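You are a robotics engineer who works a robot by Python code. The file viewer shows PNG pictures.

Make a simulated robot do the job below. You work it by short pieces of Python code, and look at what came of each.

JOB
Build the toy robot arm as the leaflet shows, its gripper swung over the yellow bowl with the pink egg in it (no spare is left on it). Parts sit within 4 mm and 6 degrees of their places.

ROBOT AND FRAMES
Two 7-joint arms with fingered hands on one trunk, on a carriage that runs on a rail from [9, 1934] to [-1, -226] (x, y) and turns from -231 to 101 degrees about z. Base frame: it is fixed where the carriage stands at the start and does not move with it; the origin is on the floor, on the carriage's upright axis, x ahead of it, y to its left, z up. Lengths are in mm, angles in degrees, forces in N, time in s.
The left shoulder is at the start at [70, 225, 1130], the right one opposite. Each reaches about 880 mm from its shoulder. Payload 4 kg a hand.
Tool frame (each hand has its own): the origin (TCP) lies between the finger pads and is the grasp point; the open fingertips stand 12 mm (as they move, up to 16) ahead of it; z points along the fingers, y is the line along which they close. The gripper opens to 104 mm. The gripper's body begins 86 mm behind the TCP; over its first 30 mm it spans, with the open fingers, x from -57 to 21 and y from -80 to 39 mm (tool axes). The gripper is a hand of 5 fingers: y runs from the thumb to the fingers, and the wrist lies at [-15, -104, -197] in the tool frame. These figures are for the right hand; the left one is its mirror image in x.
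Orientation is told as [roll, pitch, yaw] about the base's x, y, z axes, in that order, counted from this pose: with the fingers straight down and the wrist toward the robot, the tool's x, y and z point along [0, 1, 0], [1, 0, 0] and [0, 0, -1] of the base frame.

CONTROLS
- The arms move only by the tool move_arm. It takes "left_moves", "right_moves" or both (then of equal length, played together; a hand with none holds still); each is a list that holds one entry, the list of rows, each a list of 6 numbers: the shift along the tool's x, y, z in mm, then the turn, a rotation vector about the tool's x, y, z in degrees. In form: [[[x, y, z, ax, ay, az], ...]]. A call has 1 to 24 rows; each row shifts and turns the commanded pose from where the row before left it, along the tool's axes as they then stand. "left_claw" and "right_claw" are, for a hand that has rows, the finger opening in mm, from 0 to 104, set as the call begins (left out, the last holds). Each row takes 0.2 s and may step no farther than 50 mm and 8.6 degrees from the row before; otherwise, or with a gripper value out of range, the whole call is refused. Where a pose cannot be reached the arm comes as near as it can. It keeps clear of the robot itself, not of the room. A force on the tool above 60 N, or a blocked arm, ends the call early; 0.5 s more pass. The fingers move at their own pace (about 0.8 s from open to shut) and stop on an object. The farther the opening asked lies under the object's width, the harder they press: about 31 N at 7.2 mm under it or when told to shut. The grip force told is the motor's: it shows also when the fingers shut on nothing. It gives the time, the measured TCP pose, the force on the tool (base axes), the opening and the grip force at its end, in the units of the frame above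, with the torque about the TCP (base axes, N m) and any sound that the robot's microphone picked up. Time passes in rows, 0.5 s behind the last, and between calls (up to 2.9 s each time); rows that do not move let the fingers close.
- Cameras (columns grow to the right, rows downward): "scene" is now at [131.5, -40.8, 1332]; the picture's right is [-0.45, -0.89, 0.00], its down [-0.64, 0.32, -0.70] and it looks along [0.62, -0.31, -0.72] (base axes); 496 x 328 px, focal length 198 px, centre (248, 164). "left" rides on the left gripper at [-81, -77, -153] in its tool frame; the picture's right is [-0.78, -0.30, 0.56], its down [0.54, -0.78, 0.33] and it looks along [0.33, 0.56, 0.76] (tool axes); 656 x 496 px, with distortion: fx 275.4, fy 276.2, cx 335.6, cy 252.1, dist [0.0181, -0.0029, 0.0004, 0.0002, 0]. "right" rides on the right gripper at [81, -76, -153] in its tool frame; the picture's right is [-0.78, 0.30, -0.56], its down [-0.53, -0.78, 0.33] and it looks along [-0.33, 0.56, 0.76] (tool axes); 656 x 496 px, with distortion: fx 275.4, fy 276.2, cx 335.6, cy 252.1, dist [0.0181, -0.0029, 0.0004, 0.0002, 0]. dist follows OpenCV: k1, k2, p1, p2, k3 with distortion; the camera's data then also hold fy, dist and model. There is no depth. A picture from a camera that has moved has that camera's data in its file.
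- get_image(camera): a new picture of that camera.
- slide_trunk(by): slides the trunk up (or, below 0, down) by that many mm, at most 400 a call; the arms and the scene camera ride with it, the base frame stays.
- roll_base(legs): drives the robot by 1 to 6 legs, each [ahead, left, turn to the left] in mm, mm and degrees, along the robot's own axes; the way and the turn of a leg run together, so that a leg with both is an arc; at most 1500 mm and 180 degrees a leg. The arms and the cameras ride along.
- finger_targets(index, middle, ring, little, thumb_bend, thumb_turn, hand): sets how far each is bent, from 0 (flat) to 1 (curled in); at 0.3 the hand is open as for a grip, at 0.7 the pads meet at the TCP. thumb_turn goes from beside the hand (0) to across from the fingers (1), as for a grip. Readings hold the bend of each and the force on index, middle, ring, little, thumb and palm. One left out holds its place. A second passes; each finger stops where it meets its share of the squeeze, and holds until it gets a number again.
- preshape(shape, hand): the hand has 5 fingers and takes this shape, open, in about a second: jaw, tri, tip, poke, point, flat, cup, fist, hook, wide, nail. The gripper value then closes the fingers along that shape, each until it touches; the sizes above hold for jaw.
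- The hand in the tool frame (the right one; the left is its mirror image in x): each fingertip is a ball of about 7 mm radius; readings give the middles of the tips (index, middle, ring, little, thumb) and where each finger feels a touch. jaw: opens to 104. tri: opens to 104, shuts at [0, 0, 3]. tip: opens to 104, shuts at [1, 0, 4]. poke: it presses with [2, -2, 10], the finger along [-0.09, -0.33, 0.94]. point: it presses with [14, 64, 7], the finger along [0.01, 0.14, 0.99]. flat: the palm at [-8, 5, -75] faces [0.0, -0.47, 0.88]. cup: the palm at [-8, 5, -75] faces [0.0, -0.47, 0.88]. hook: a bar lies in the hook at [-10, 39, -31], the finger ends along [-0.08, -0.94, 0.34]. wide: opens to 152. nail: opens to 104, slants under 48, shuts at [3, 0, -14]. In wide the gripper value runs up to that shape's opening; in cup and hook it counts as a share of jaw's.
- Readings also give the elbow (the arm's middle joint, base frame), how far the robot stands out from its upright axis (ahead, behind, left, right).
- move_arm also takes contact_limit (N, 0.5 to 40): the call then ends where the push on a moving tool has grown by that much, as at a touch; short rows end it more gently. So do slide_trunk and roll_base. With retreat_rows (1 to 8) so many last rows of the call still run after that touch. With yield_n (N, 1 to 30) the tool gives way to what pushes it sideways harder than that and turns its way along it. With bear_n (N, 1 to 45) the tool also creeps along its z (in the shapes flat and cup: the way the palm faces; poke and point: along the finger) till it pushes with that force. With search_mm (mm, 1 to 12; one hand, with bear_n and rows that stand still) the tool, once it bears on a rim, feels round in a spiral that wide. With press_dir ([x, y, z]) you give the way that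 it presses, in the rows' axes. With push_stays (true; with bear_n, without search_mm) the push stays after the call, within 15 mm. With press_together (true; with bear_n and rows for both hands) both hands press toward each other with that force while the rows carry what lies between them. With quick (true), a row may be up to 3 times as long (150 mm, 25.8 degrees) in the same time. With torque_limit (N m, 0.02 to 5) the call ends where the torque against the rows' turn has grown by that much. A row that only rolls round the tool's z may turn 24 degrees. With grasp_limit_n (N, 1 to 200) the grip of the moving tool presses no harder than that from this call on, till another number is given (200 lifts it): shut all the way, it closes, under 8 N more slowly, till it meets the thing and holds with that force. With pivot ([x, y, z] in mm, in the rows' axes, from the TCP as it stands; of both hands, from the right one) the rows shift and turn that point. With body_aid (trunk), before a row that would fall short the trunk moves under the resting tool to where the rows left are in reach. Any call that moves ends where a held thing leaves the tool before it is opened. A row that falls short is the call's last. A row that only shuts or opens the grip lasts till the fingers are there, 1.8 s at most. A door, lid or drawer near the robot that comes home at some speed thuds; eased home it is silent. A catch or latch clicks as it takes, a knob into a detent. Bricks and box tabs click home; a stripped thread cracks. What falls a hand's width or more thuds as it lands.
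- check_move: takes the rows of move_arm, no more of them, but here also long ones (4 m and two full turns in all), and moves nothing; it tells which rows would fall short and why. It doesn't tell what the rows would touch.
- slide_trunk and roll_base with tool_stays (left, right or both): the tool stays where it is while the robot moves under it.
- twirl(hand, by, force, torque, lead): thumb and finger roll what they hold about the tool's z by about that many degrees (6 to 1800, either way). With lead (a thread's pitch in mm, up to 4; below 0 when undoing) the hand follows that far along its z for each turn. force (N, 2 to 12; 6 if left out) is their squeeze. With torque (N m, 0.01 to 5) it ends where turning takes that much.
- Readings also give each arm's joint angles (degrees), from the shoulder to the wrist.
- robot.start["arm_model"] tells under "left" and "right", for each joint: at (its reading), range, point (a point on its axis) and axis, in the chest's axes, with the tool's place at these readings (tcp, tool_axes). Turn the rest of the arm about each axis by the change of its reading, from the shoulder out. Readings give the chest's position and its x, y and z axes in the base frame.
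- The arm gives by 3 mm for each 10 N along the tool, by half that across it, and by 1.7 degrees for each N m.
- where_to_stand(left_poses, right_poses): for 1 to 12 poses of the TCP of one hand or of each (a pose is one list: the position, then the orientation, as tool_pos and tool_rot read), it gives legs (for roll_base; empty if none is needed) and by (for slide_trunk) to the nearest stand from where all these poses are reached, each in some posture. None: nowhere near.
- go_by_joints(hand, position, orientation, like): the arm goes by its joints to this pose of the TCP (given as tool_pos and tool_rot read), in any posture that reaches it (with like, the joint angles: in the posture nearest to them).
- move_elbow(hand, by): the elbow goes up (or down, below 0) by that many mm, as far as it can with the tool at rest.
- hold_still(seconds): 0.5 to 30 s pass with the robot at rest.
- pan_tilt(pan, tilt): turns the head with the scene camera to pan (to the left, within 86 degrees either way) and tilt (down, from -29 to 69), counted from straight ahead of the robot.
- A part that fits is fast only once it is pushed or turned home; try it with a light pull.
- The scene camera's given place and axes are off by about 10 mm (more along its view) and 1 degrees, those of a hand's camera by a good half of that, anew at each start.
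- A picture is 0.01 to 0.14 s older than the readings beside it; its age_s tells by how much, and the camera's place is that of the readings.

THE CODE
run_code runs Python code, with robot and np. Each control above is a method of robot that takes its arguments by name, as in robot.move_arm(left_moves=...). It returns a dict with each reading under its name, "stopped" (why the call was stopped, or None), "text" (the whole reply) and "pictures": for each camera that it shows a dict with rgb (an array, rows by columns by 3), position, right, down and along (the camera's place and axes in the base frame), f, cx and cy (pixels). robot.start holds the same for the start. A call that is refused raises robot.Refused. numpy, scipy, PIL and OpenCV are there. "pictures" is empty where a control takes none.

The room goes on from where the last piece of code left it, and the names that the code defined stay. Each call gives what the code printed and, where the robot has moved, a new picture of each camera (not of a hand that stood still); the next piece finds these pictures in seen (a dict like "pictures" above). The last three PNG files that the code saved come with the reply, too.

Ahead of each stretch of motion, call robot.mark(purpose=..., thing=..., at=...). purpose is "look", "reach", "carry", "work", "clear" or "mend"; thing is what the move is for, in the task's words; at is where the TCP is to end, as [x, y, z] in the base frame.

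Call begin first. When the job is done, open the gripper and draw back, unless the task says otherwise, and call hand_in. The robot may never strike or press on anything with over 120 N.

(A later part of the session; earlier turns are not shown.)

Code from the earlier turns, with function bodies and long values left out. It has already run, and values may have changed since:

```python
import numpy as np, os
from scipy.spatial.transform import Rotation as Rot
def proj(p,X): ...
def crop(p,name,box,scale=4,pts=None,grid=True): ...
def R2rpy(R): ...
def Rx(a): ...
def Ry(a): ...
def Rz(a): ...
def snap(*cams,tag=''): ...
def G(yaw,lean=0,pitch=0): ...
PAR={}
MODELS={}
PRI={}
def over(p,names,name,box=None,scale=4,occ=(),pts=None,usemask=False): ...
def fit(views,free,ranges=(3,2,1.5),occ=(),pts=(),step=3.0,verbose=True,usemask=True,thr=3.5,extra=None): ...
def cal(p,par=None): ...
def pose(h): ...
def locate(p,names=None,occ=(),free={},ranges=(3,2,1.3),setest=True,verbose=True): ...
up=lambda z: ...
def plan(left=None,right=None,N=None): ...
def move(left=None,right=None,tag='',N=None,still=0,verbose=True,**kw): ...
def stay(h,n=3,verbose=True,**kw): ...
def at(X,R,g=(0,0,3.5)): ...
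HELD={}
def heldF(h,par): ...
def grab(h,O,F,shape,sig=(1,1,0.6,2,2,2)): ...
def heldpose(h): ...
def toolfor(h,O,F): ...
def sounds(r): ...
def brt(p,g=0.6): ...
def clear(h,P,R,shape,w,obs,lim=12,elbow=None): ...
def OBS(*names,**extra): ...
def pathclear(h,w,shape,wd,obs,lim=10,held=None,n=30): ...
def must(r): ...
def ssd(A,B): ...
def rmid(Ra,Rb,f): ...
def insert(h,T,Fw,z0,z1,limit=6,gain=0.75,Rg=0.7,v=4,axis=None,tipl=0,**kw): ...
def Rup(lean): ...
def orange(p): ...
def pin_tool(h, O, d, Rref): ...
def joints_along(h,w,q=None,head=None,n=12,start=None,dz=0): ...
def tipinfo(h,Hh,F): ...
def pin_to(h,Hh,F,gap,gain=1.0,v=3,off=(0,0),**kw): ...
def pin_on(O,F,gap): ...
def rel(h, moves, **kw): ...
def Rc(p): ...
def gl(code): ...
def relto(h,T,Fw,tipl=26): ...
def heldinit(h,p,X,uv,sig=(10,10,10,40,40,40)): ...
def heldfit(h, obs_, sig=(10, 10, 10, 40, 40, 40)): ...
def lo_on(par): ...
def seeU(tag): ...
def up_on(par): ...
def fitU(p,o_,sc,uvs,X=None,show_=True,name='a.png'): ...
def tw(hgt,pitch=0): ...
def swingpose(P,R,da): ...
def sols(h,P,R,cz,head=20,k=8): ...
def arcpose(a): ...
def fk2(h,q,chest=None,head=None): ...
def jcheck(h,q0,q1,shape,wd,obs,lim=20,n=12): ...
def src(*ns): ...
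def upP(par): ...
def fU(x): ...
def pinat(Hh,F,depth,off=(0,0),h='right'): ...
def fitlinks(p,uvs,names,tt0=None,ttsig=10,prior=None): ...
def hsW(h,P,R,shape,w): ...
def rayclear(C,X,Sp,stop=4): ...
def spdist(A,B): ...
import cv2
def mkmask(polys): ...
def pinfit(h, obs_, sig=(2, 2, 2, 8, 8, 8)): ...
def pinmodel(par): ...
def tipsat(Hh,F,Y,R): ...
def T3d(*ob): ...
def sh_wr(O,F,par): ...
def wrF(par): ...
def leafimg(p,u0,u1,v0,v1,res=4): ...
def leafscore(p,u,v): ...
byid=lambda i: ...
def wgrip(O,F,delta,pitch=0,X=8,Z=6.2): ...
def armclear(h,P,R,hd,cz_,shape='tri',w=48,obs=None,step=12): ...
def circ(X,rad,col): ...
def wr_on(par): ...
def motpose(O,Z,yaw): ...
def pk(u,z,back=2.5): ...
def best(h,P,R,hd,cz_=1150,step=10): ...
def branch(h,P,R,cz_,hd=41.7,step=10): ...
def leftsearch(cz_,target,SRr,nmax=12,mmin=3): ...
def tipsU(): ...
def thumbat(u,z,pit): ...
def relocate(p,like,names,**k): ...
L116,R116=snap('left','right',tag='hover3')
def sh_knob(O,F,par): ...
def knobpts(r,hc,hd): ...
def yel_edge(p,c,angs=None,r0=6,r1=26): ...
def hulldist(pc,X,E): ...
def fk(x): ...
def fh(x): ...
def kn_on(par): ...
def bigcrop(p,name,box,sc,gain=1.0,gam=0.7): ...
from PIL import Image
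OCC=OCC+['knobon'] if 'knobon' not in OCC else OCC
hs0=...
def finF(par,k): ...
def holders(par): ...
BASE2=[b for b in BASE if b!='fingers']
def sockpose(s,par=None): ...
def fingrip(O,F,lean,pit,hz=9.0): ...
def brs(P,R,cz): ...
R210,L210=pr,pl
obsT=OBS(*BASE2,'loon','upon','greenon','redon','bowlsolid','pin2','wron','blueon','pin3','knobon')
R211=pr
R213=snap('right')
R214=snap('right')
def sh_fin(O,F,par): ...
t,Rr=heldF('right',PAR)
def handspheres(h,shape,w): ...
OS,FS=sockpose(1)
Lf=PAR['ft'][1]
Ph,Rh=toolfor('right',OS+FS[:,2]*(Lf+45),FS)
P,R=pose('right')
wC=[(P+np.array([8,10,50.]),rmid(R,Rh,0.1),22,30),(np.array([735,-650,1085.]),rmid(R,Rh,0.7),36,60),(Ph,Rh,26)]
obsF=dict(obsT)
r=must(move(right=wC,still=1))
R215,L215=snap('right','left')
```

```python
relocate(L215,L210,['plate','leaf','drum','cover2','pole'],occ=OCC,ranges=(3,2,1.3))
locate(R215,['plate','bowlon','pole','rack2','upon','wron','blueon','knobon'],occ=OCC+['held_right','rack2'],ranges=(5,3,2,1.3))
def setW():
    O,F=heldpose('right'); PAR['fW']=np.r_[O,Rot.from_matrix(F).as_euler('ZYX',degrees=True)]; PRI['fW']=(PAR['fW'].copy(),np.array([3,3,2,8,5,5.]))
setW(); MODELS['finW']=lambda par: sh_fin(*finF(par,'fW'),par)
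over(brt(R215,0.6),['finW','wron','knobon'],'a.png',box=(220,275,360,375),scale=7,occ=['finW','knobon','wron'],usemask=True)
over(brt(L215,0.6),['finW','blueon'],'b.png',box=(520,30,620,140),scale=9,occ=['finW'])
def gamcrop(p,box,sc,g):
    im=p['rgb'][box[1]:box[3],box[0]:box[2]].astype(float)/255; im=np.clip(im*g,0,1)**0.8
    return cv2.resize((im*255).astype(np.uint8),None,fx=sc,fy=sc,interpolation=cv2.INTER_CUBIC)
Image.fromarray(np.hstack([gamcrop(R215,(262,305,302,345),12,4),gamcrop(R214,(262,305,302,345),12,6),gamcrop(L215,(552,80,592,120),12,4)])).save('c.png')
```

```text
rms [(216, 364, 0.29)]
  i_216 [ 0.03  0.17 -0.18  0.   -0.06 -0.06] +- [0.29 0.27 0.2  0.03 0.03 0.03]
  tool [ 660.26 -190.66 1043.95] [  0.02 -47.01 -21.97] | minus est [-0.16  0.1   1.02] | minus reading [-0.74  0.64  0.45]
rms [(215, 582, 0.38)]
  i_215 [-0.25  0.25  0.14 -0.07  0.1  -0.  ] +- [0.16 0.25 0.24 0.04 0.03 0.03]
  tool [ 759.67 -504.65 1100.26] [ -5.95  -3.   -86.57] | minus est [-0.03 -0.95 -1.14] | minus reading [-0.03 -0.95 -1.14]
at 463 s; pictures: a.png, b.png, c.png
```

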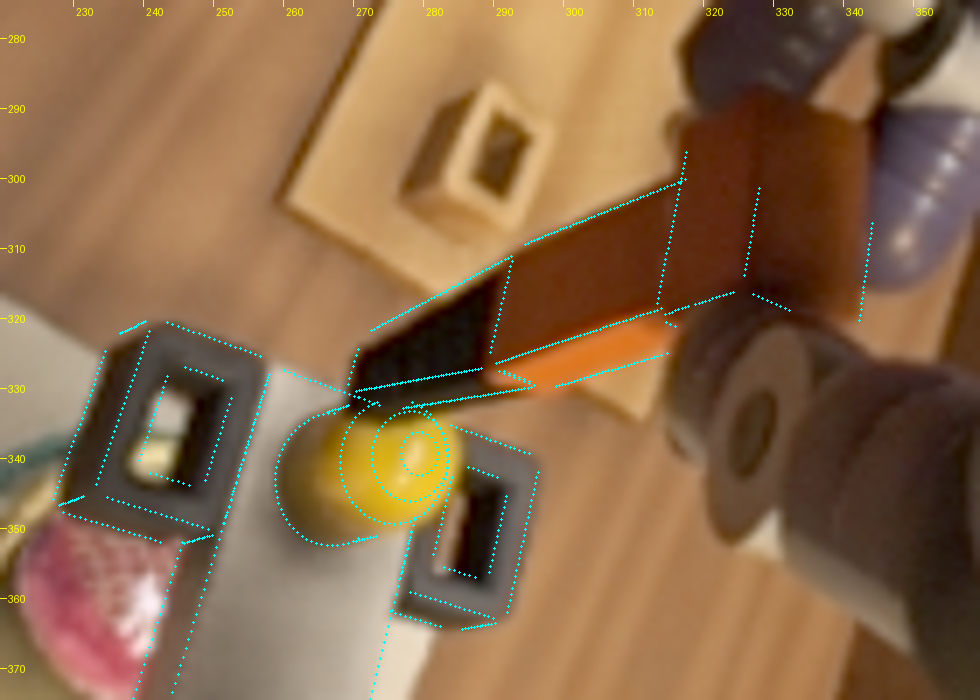

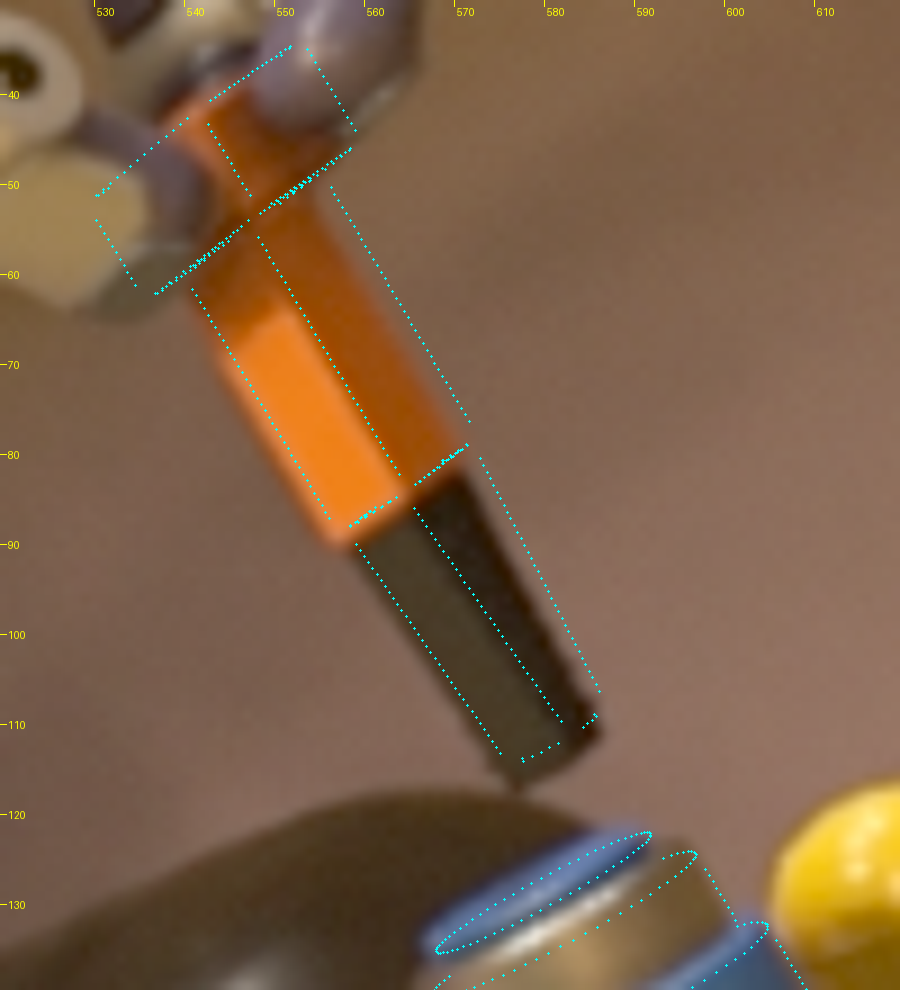

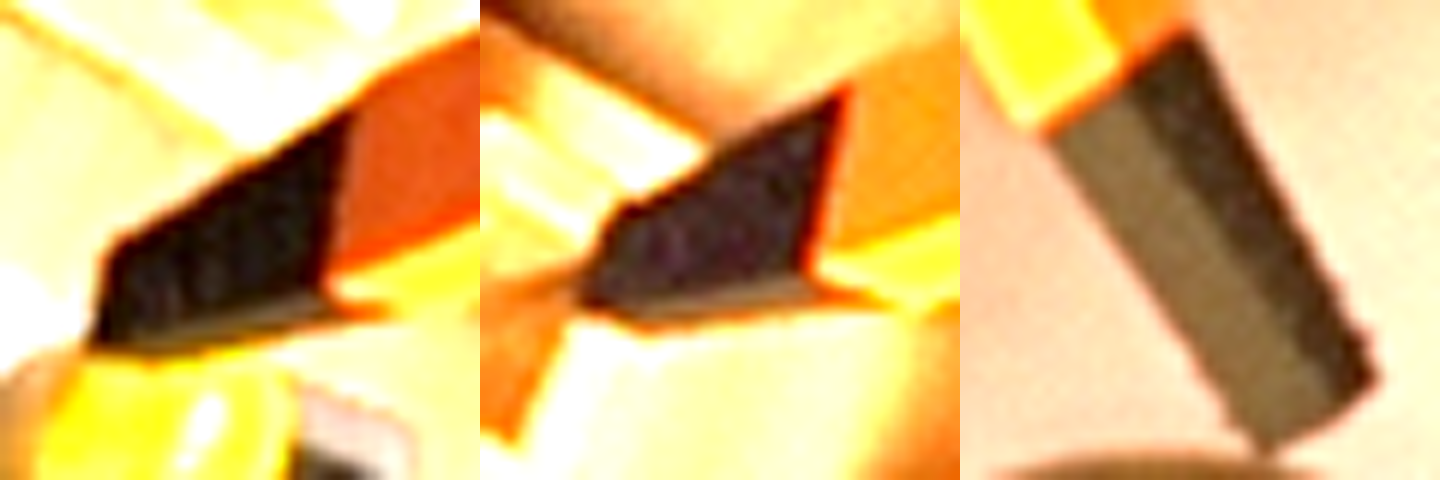

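```python
L215['mask']=L116['mask'].copy(); cv2.fillPoly(L215['mask'],[np.array([(480,0),(590,0),(575,40),(556,47),(548,45),(543,56),(538,66),(480,70)],np.int32)],1)
m_=np.zeros((496,656),np.uint8); cv2.fillPoly(m_,[np.array([(310,335),(318,316),(340,316),(348,322),(345,292),(332,287),(315,290),(316,275),(340,240),(365,218),(410,198),(440,192),(656,192),(656,496),(520,496),(470,400),(450,372),(385,386),(360,382),(348,364),(318,356)],np.int32)],1); R215['mask']=m_
PAR['ft'][1]=72; PAR['ft'][0]=36
fit([(R215,['finW']),(L215,['finW'])],{'fW':None,'ft':None},ranges=(3,2,1.3),occ=['finW'],step=1.2)
fit([(R215,['wron','blueon','knobon','upon']),(L215,['wron','blueon','knobon','upon','pin3'])],{'upT':[1,2,3],'wrT':[0,1,2,3]},ranges=(2,1.3),occ=OCC+['finW'],step=1.5)
grab('right',*finF(PAR,'fW'),sh_fin,sig=(1,1,0.5,3,2,2)); print(heldF('right',PAR))
over(brt(R215,0.6),['finW','wron','knobon'],'a.png',box=(220,275,360,375),scale=7,occ=['finW','knobon','wron'],usemask=True)
over(brt(L215,0.6),['finW','blueon'],'b.png',box=(520,30,620,140),scale=9,occ=['finW'],usemask=True)
OS,FS=sockpose(1); Lf=PAR['ft'][1]; print(OS); relto('right',OS,FS,Lf)
```

```text
rms [(215, 258, 0.29), (216, 206, 0.15)]
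  fW [ 762.95 -505.73 1089.94  -74.18    4.     -2.26] +- [0.08 0.08 0.16 0.38 0.12 0.11]
  ft [37.47 73.31  3.31  3.21] +- [0.18 0.34 0.15 0.07]
rms [(215, 741, 0.4), (216, 729, 0.48)]
  upT [-0.6   1.93 -1.03  0.66] +- [0.04 0.12 0.03]
  wrT [ 0.04 -0.84  0.97 -0.89] +- [0.08 0.07 0.14 0.09]
(array([4.26, 0.73, 9.98]), array([[ 0.23,  0.97, -0.05],
       [ 0.97, -0.22,  0.11],
       [ 0.1 , -0.07, -0.99]]))
[ 761.51 -501.76  973.54]
root [  0.43  -1.52 116.46] tip [-2.08 -3.47 43.22] rot [-1.44  2.02  4.86]
at 463 s; pictures: a.png, b.png
```

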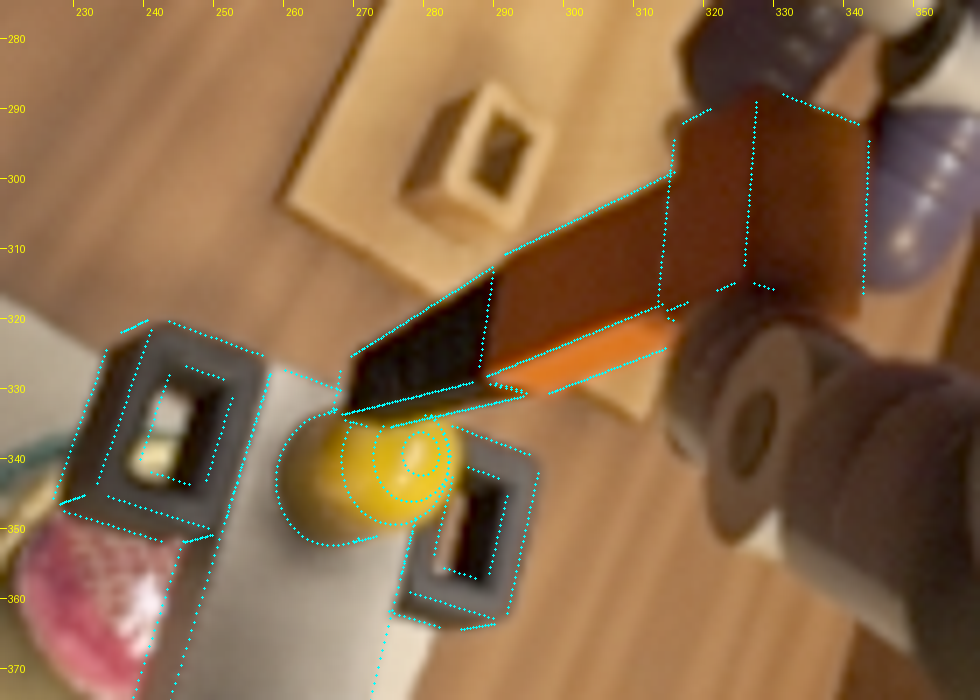

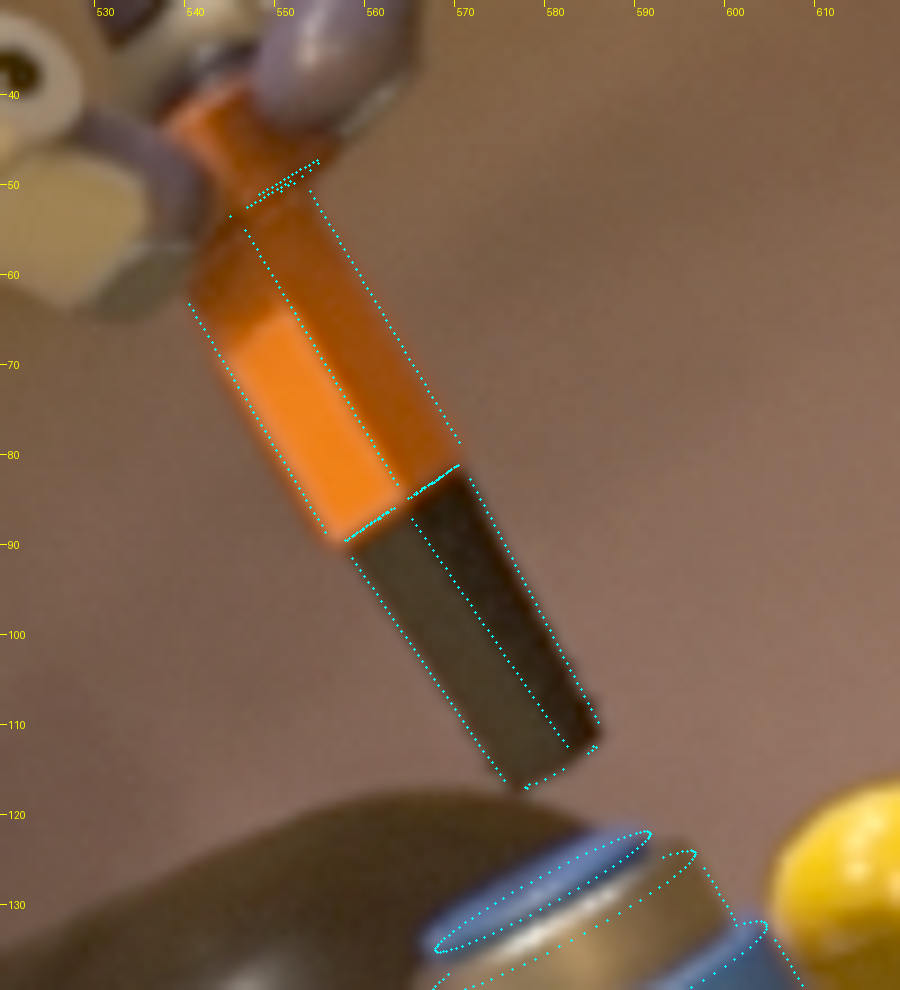

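```python
P1_,R1_=toolfor('right',OS+FS[:,2]*(Lf+18),FS); P2_,R2_=toolfor('right',OS+FS[:,2]*(Lf+6),FS)
w=[(P1_,R1_,7,0),(P2_,R2_,4)]
pathclear('right',w,'triA',14,obsT,15,held=True,n=20)
r=must(move(right=w,contact_limit=2.5))
R216,L216=snap('right','left'); R216['mask']=R215['mask']; L216['mask']=L116['mask']
print(r['right_fingertips'],r.get('right_touch'))
relocate(L216,L215,['plate','leaf','drum','cover2','pole'],occ=OCC,ranges=(3,2,1.3))
relocate(R216,R215,['plate','bowlon','pole','rack2','upon','wron','blueon','knobon'],occ=OCC+['held_right','rack2'],ranges=(4,3,2,1.3))
setW(); PRI['fW']=(PAR['fW'].copy(),np.array([.6,.6,.5,4,2,2.]))
L216['mask']=L116['mask'].copy(); uv=np.array(proj(cal(L216),PAR['fW'][:3]-up(8))).ravel(); cv2.circle(L216['mask'],(int(uv[0])-6,int(uv[1])-12),16,1,-1)
fit([(R216,['finW']),(L216,['finW'])],{'fW':None},ranges=(2,1.3),occ=['finW','blueon','knobon'],step=1.2)
grab('right',*finF(PAR,'fW'),sh_fin,sig=(1,1,0.5,3,2,2)); print(heldF('right',PAR))
over(brt(R216,0.6),['finW','wron','knobon'],'a.png',box=(235,275,360,375),scale=8,occ=['finW','knobon','wron'],usemask=True)
over(brt(L216,0.6),['finW','blueon'],'b.png',box=(530,50,640,170),scale=8,occ=['finW','blueon'],usemask=True)
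relto('right',OS,FS,Lf)
```

```text
path: [(6.3, ('held', 'wron'), 19), (11.0, ('held', 'knobon'), 19)]
  (off target by [2.4  1.58 0.13] 0.1 )
t 465.0 stopped: None chest [-0.9, -221.7, 1197.8] [-4.2, -220.5, 41.7]
right [762.4, -500.7, 1063.1] [-4.4, -4.8, -91.5] F [-0.3, -0.2, 0.4] M [-0.01, -0.02, 0.0] w 11.8 gf 13.3 tri ff [10.5, 1.5, 0.0, 0.0, 10.7, 0.1] 
   q [-33.5, 116.5, 10.9, 68.2, 85.9, -100.4, 117.5] el [478.4, -503.8, 1316.7]
[[9.5, 15.2, 2.9], [-8.2, 7.6, 3.1], [-25.9, -5.3, -65.2], [-36.8, -5.1, -71.1], [1.1, -13.1, 1.9]] [[7.4, 11.3, 3.8], [-3.3, 7.2, 1.8], None, None, [2.0, -8.6, 2.9]]
rms [(218, 351, 0.29)]
  i_218 [-0.01  0.06 -0.26 -0.   -0.05 -0.08] +- [0.31 0.27 0.2  0.03 0.04 0.03]
  tool [ 660.3  -190.52 1044.05] [ -0.01 -47.01 -21.95] | minus est [0.03 0.14 0.1 ] | minus reading [-0.8   0.58  0.55]
rms [(217, 542, 0.36)]
  i_217 [ 1.12 -0.37  0.45 -0.12  0.15 -0.01] +- [0.15 0.24 0.24 0.04 0.03 0.03]
  tool [ 762.5  -501.61 1062.87] [ -4.59  -4.83 -91.54] | minus est [ 0.1  -0.91 -0.23] | minus reading [ 0.1  -0.91 -0.23]
rms [(217, 276, 0.29), (218, 103, 0.18)]
  fW [ 765.7  -503.15 1052.79  -81.01    1.23   -1.82] +- [0.07 0.08 0.11 0.4  0.13 0.14]
(array([4.04, 0.6 , 9.87]), array([[ 0.19,  0.98, -0.04],
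       [ 0.98, -0.19,  0.1 ],
       [ 0.09, -0.06, -0.99]]))
root [-0.38  2.36 79.33] tip [0.32 1.45 6.03] rot [-0.7  -0.56 -2.03]
at 465 s; pictures: scene, right, a.png, b.png
```

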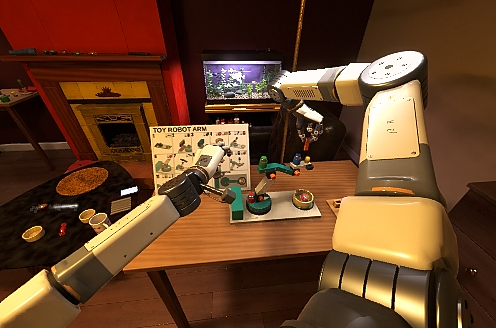

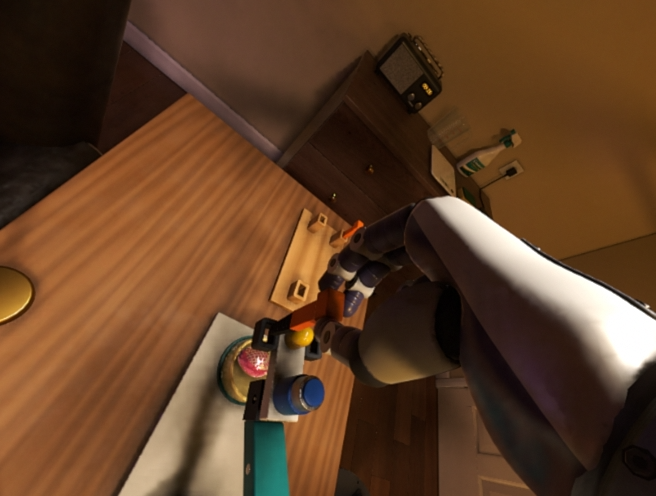

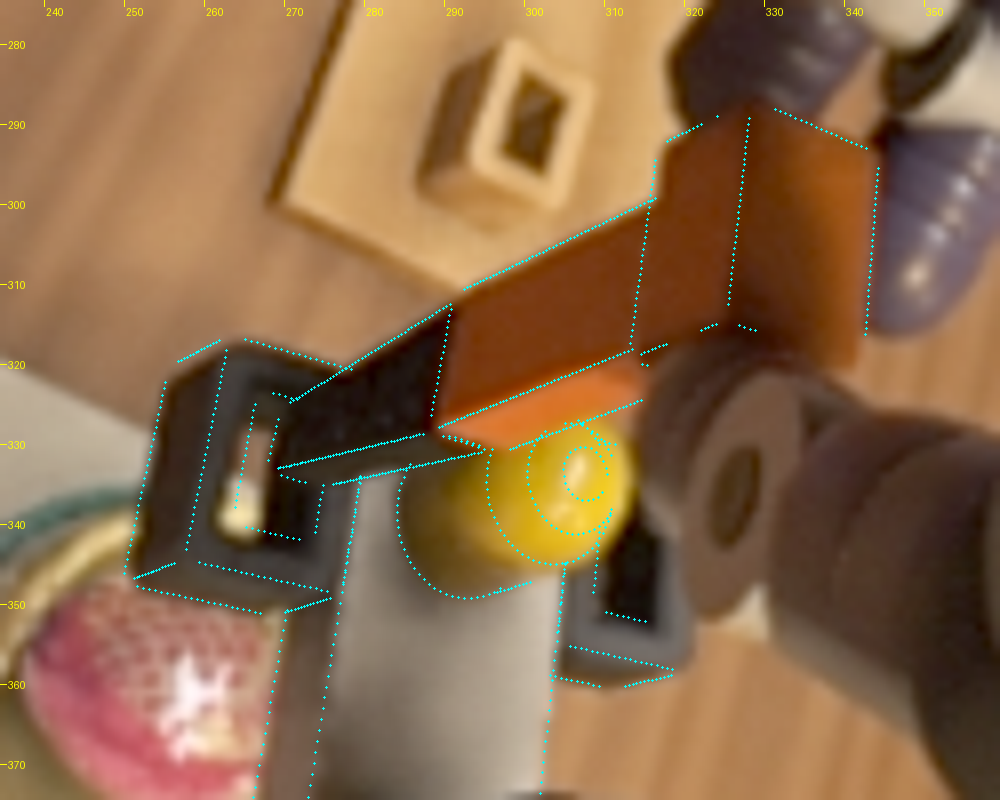

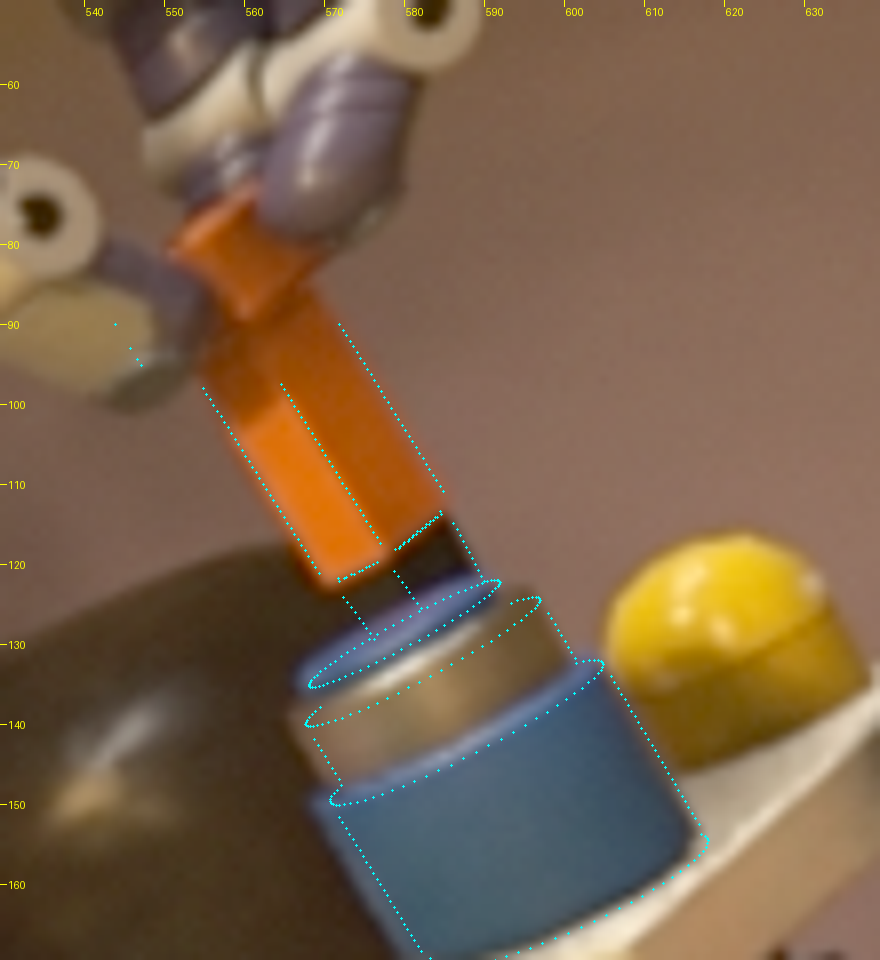

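```python
robot.mark(purpose='work',thing='orange finger into its socket',at=[759,-500,996])
r=insert('right',OS,FS,76,44,limit=2.0,gain=0.8,Rg=0.7,v=2.5,tipl=Lf)
print(r['right_fingertips'],r.get('right_touch'))
def look2(prevR,prevL,fitw=True):
    pr,pl=snap('right','left'); pr['mask']=prevR['mask']; pl['mask']=L116['mask'].copy()
    relocate(pl,prevL,['plate','leaf','drum','cover2','pole'],occ=OCC,ranges=(3,2,1.3))
    relocate(pr,prevR,['plate','bowlon','pole','rack2'],occ=OCC+['held_right','rack2'],ranges=(4,3,2,1.3))
    fit([(pr,['wron','blueon','knobon','upon']),(pl,['wron','blueon','knobon','upon','pin3','loon','greenon'])],{'loT':[2,3],'upT':[1,2,3],'wrT':[1,2,3]},ranges=(3,2,1.3),occ=OCC+['finW'],step=1.5)
    return pr,pl
setW(); R217,L217=look2(R216,L216)
setW(); PRI['fW']=(PAR['fW'].copy(),np.array([.6,.6,.5,4,2,2.]))
OS,FS=sockpose(1); relto('right',OS,FS,Lf)
over(brt(R217,0.6),['finW','wron','knobon'],'a.png',box=(245,275,370,375),scale=8,occ=['finW','knobon','wron'],usemask=True)
over(brt(L217,0.6),['finW','blueon'],'b.png',box=(540,70,656,190),scale=8,occ=['finW','blueon'],usemask=True)
```

```text
t 468.7 stopped: None chest [-0.9, -221.6, 1197.8] [-4.2, -220.5, 41.7]
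right [760.4, -500.3, 1027.9] [-3.9, -4.3, -90.1] F [-0.5, 0.0, -0.3] M [0.0, -0.01, 0.0] w 12.0 gf 13.0 tri ff [10.6, 1.2, 0.0, 0.1, 10.4, 0.0] 
   q [-35.0, 114.1, 10.5, 71.4, 84.3, -96.8, 120.3] el [477.5, -512.4, 1306.2]
now [-0.52  0.87 44.12] [-0.21 -0.17 -0.61]
[[9.5, 15.2, 2.9], [-8.2, 7.6, 3.1], [-25.9, -5.3, -65.2], [-36.8, -5.1, -71.1], [1.1, -13.1, 1.9]] [[8.1, 11.0, 3.8], [-3.3, 7.2, 3.6], None, None, [1.8, -8.1, 2.5]]
rms [(220, 349, 0.28)]
  i_220 [ 0.14  0.07 -0.29  0.01 -0.06 -0.06] +- [0.31 0.27 0.2  0.03 0.04 0.03]
  tool [ 660.27 -190.61 1044.01] [  0.02 -47.02 -21.97] | minus est [-0.03 -0.09 -0.04] | minus reading [-0.83  0.39  0.51]
rms [(219, 182, 0.27)]
  i_219 [ 0.46  0.17 -0.01 -0.07  0.16  0.02] +- [0.36 0.36 0.36 0.05 0.04 0.05]
  tool [ 759.4  -500.93 1027.  ] [ -3.96  -4.42 -90.09] | minus est [-0.64  0.01 -0.7 ] | minus reading [-1.   -0.63 -0.9 ]
rms [(219, 669, 0.4), (220, 1172, 0.47)]
  loT [ 1.85  0.76 -1.08 -0.28] +- [0.07 0.17]
  upT [-0.6   1.86 -0.53  0.31] +- [0.02 0.13 0.18]
  wrT [ 0.04 -1.52  1.73  0.8 ] +- [0.05 0.13 0.1 ]
root [ 0.88  0.45 42.21] tip [  0.34  -1.11 -31.08] rot [-1.23  0.4  -2.03]
at 469 s; pictures: scene, right, a.png, b.png
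```

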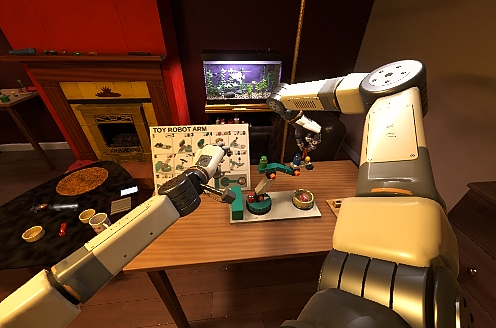

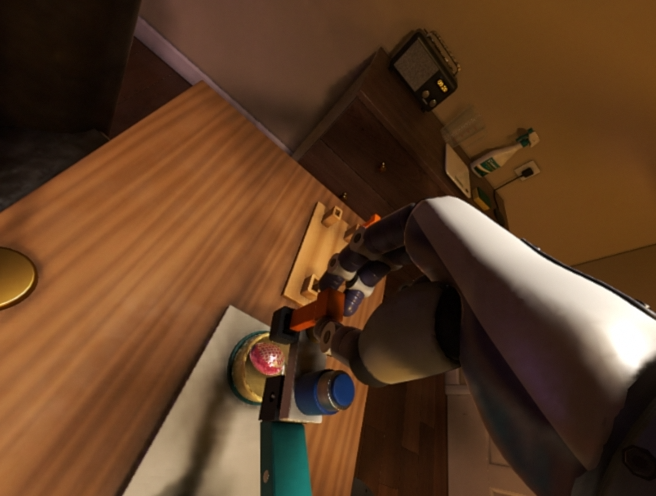

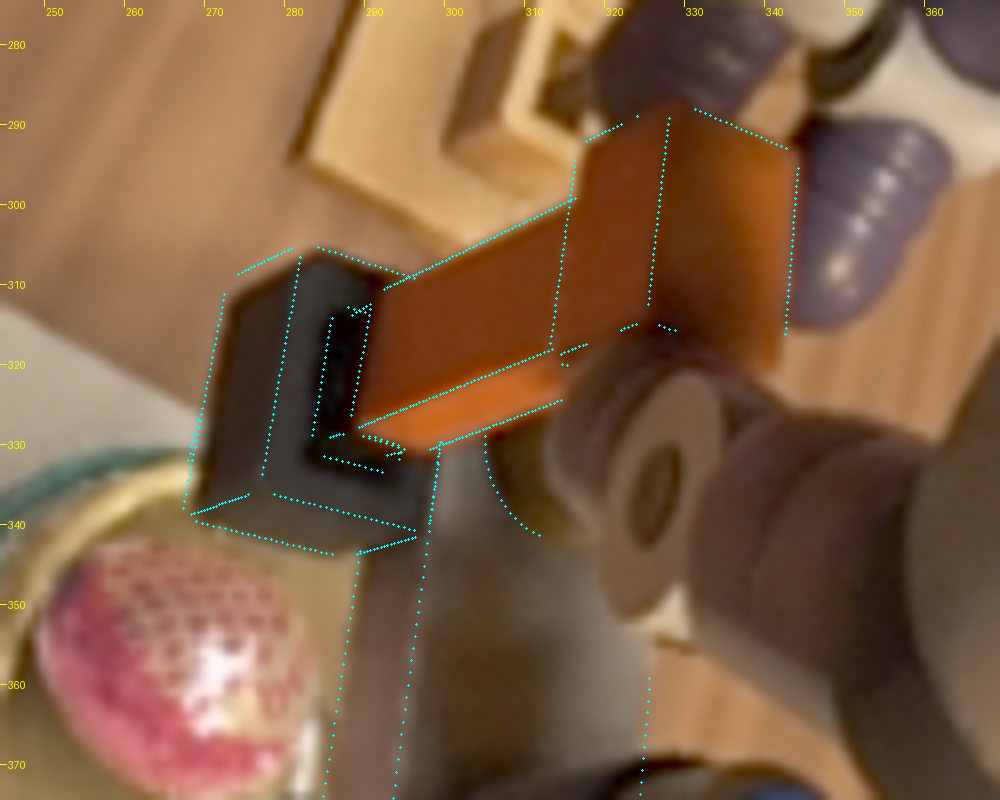

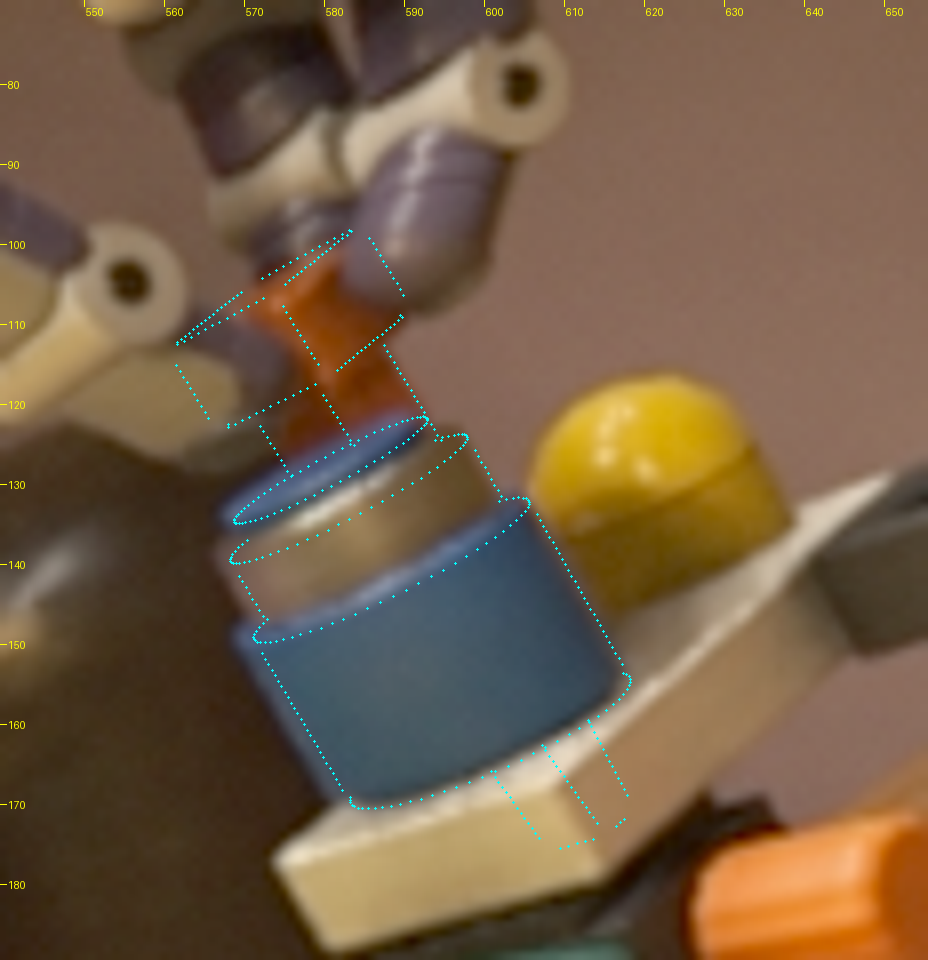

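```python
def handspheres(h,shape,w):
    if shape=='mix':
        a=dict(hs0(h,'tri',w)); b=hs0(h,'jaw',104); a['ring']=b['ring']; a['little']=b['little']; return a
    if shape=='triA':
        a=dict(hs0(h,'tri',w)); a['middle']=hs0(h,'tri',max(w-14,0))['middle']; return a
    return hs0(h,shape,w)
obsT=OBS(*BASE2,'loon','upon','greenon','redon','bowlsolid','pin2','wron','blueon','pin3','knobon')
for z in (30,26,23,20,17):
    P,R=toolfor('right',OS+FS[:,2]*z,FS); print(z,clear('right',P,R,'triA',14,obsT,9),clear('right',P,R,'tri',26,obsT,9))
PAR['f1']=np.zeros(6); PRI['f1']=(np.zeros(6),np.array([1,1,2,3,3,3.])); PAR['f2']=np.zeros(6); PRI['f2']=(np.zeros(6),np.array([1,1,2,3,3,3.]))
def fin_on(par,s,k):
    O,F=sockpose(s,par); a=par[k]; return O+F@a[:3],F@Rz(a[3])@Ry(a[4])@Rx(a[5])
MODELS['fin1']=lambda par: sh_fin(*fin_on(par,1,'f1'),par); MODELS['fin2']=lambda par: sh_fin(*fin_on(par,-1,'f2'),par)
obs1=dict(obsT); obs1.update(OBS('fin1'))
for lean,pit in ((-5,-3),(-5,-8),(-10,-8),(-10,-3)):
    Rp=FS@G(0,lean,pit); Pp=at(OS+FS[:,2]*(13.1+10.3),Rp,(0,-8,2.7)); print(lean,pit,clear('right',Pp,Rp,'tri',0,obs1,14))
```

```text
30 [(8.1, 'middle', 'knobon')] []
26 [(4.8, 'middle', 'knobon')] []
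23 [(2.5, 'middle', 'knobon')] [(8.9, 'middle', 'knobon')]
20 [(0.0, 'middle', 'knobon')] [(7.3, 'middle', 'knobon')]
17 [(-1.9, 'middle', 'knobon')] [(6.0, 'middle', 'knobon'), (8.9, 'thumb', 'blueon')]
-5 -3 [(2.2, 'thumb', 'fin1'), (4.1, 'index', 'fin1'), (5.6, 'middle', 'fin1'), (7.7, 'middle', 'knobon'), (7.8, 'thumb', 'knobon')]
-5 -8 [(2.2, 'thumb', 'fin1'), (5.2, 'index', 'fin1'), (6.8, 'middle', 'fin1'), (7.8, 'thumb', 'knobon'), (8.4, 'middle', 'knobon')]
-10 -8 [(2.2, 'thumb', 'fin1'), (4.6, 'index', 'fin1'), (7.4, 'middle', 'fin1'), (7.8, 'thumb', 'knobon'), (8.9, 'middle', 'knobon')]
-10 -3 [(2.2, 'thumb', 'fin1'), (3.5, 'index', 'fin1'), (6.3, 'middle', 'fin1'), (7.8, 'thumb', 'knobon'), (8.0, 'middle', 'knobon')]
at 469 s; pictures: none, as the robot has not moved
```

```python
r=insert('right',OS,FS,39,23,limit=2.0,gain=0.5,Rg=0.4,v=2.2,tipl=38)
pr,pl=snap('right','left')
crop(brt(pr,0.6),'a.png',(245,275,370,375),8)
crop(brt(pl,0.6),'b.png',(540,80,656,240),6)
```

```text
t 471.1 stopped: None chest [-1.0, -221.7, 1197.8] [-4.2, -220.6, 41.7]
right [759.6, -499.7, 1008.4] [-3.4, -4.3, -89.2] F [-0.6, 0.8, -0.2] M [-0.01, 0.01, 0.01] w 12.0 gf 13.2 tri ff [10.7, 1.2, 0.0, 0.0, 10.3, 0.0] 
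   q [-36.7, 113.3, 10.6, 72.8, 83.5, -94.5, 122.0] el [479.6, -509.6, 1296.5]
now [ 0.31  0.57 23.24] [-0.74  0.24 -1.22]
at 471 s; pictures: scene, right, a.png, b.png
```

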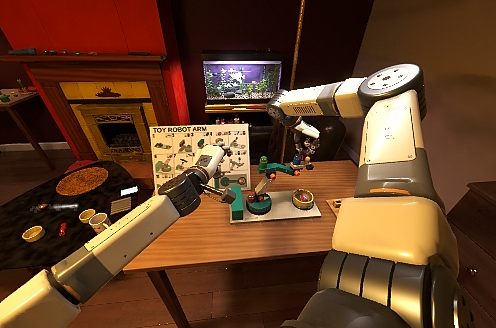

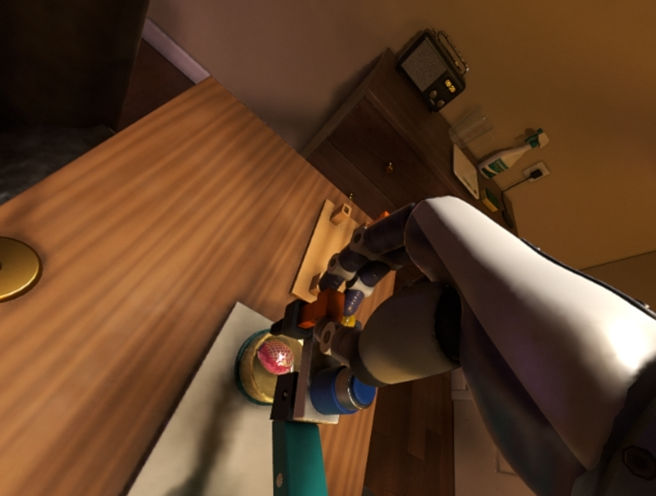

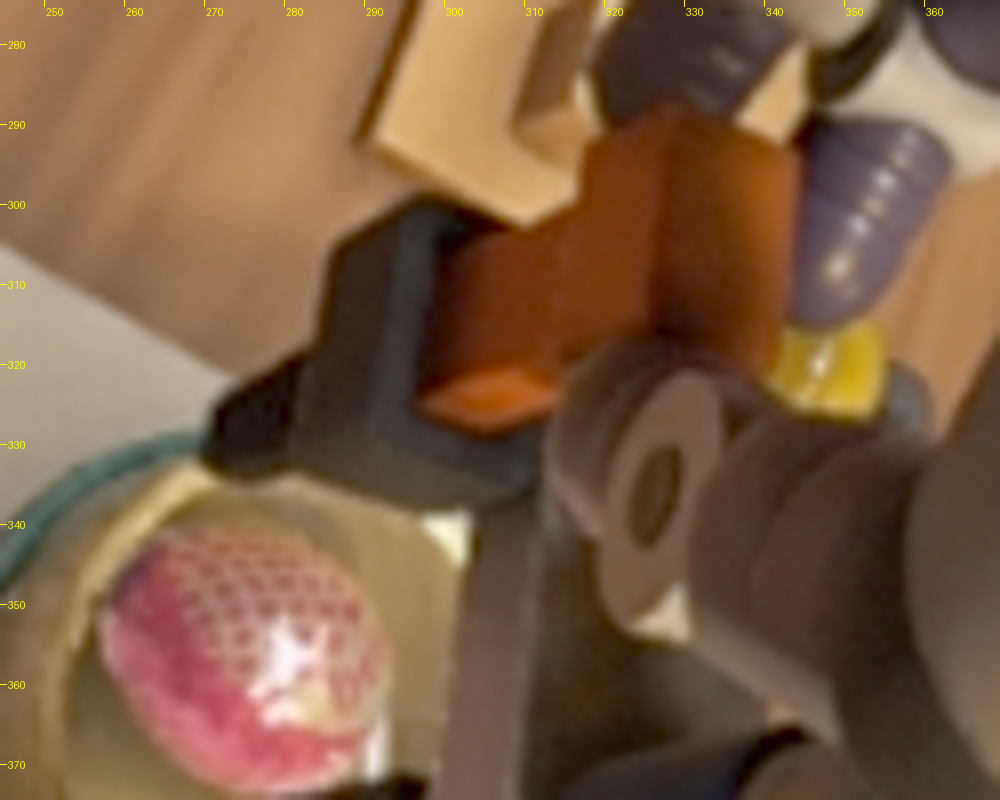

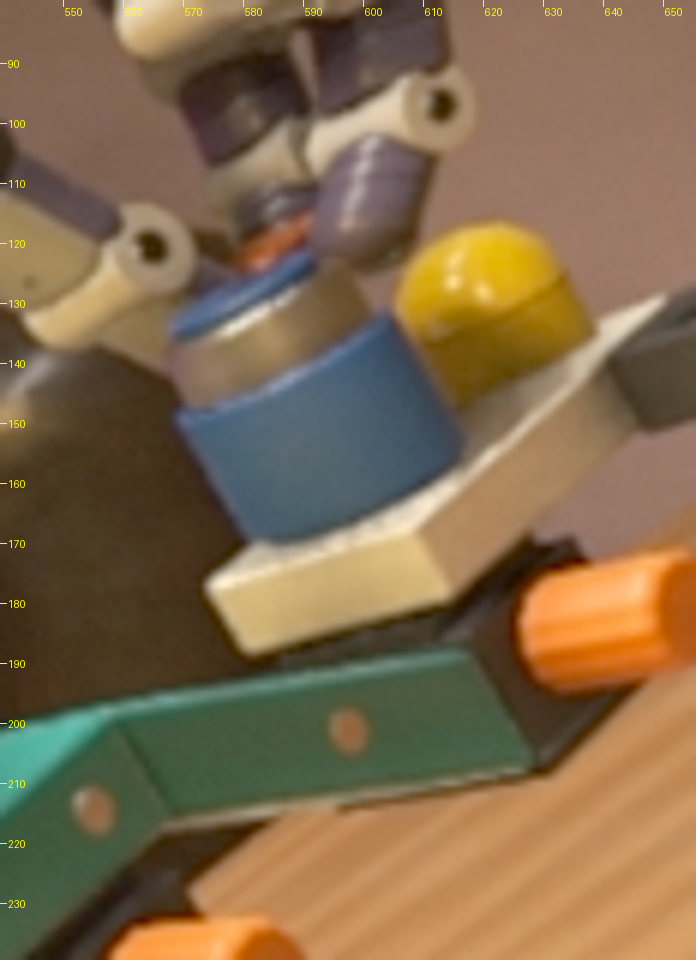

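```python
r=stay('right',3,right_claw=27); print(sounds(r))
HELD['right']=None if False else HELD['right']
R218,L218=snap('right','left'); R218['mask']=R211['mask']; L218['mask']=L116['mask']
relocate(L218,L217,['plate','leaf','drum','cover2','pole'],occ=OCC,ranges=(3,2,1.3))
relocate(R218,R217,['plate','bowlon','pole','rack2'],occ=OCC+['rack2'],ranges=(4,3,2,1.3))
fit([(R218,['wron','blueon','knobon','upon']),(L218,['wron','blueon','knobon','upon','pin3','loon','greenon'])],{'loT':[2,3],'upT':[1,2,3],'wrT':[1,2,3]},ranges=(3,2,1.3),occ=OCC+['fin1'],step=1.5)
over(brt(R218,0.6),['fin1','wron','knobon'],'a.png',box=(235,265,370,375),scale=7.5,occ=['fin1','knobon','wron'],usemask=True)
over(brt(L218,0.6),['fin1','blueon','wron'],'b.png',box=(540,80,656,240),scale=6,occ=OCC+['fin1'],usemask=True)
```

```text
t 472.8 stopped: None chest [-1.0, -221.6, 1197.8] [-4.2, -220.5, 41.7]
right [759.7, -499.6, 1008.4] [-3.4, -4.3, -89.2] F [0.1, 0.0, -0.1] M [-0.01, -0.01, -0.02] w 25.7 gf 0.1 tri ff [0.1, 0.0, 0.0, 0.0, 0.0, 0.0] 
   q [-36.7, 113.3, 10.6, 72.8, 83.5, -94.5, 122.0] el [479.6, -509.6, 1296.5]
   tips [[8.6, 20.6, 3.9], [-8.2, 19.9, 3.8], [0.2, -20.6, 3.2]]
[]
rms [(224, 349, 0.29)]
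  i_224 [ 0.22  0.07 -0.31  0.01 -0.07 -0.05] +- [0.3  0.27 0.2  0.03 0.04 0.03]
  tool [ 660.25 -190.66 1044.  ] [  0.04 -47.03 -21.99] | minus est [-0.02 -0.05 -0.01] | minus reading [-0.75  0.34  0.5 ]
rms [(223, 179, 0.26)]
  i_223 [ 0.64  0.67  0.09 -0.15  0.14 -0.06] +- [0.35 0.36 0.36 0.05 0.04 0.05]
  tool [ 759.39 -499.66 1008.49] [ -3.46  -4.35 -89.2 ] | minus est [0.13 0.35 0.46] | minus reading [-0.31 -0.06  0.09]
rms [(223, 718, 0.44), (224, 1150, 0.45)]
  loT [ 1.85  0.76 -0.95 -0.26] +- [0.08 0.17]
  upT [-0.6   1.81 -0.64  0.3 ] +- [0.02 0.14 0.18]
  wrT [ 0.04 -1.59  1.51  0.65] +- [0.05 0.13 0.09]
at 473 s; pictures: scene, right, a.png, b.png
```

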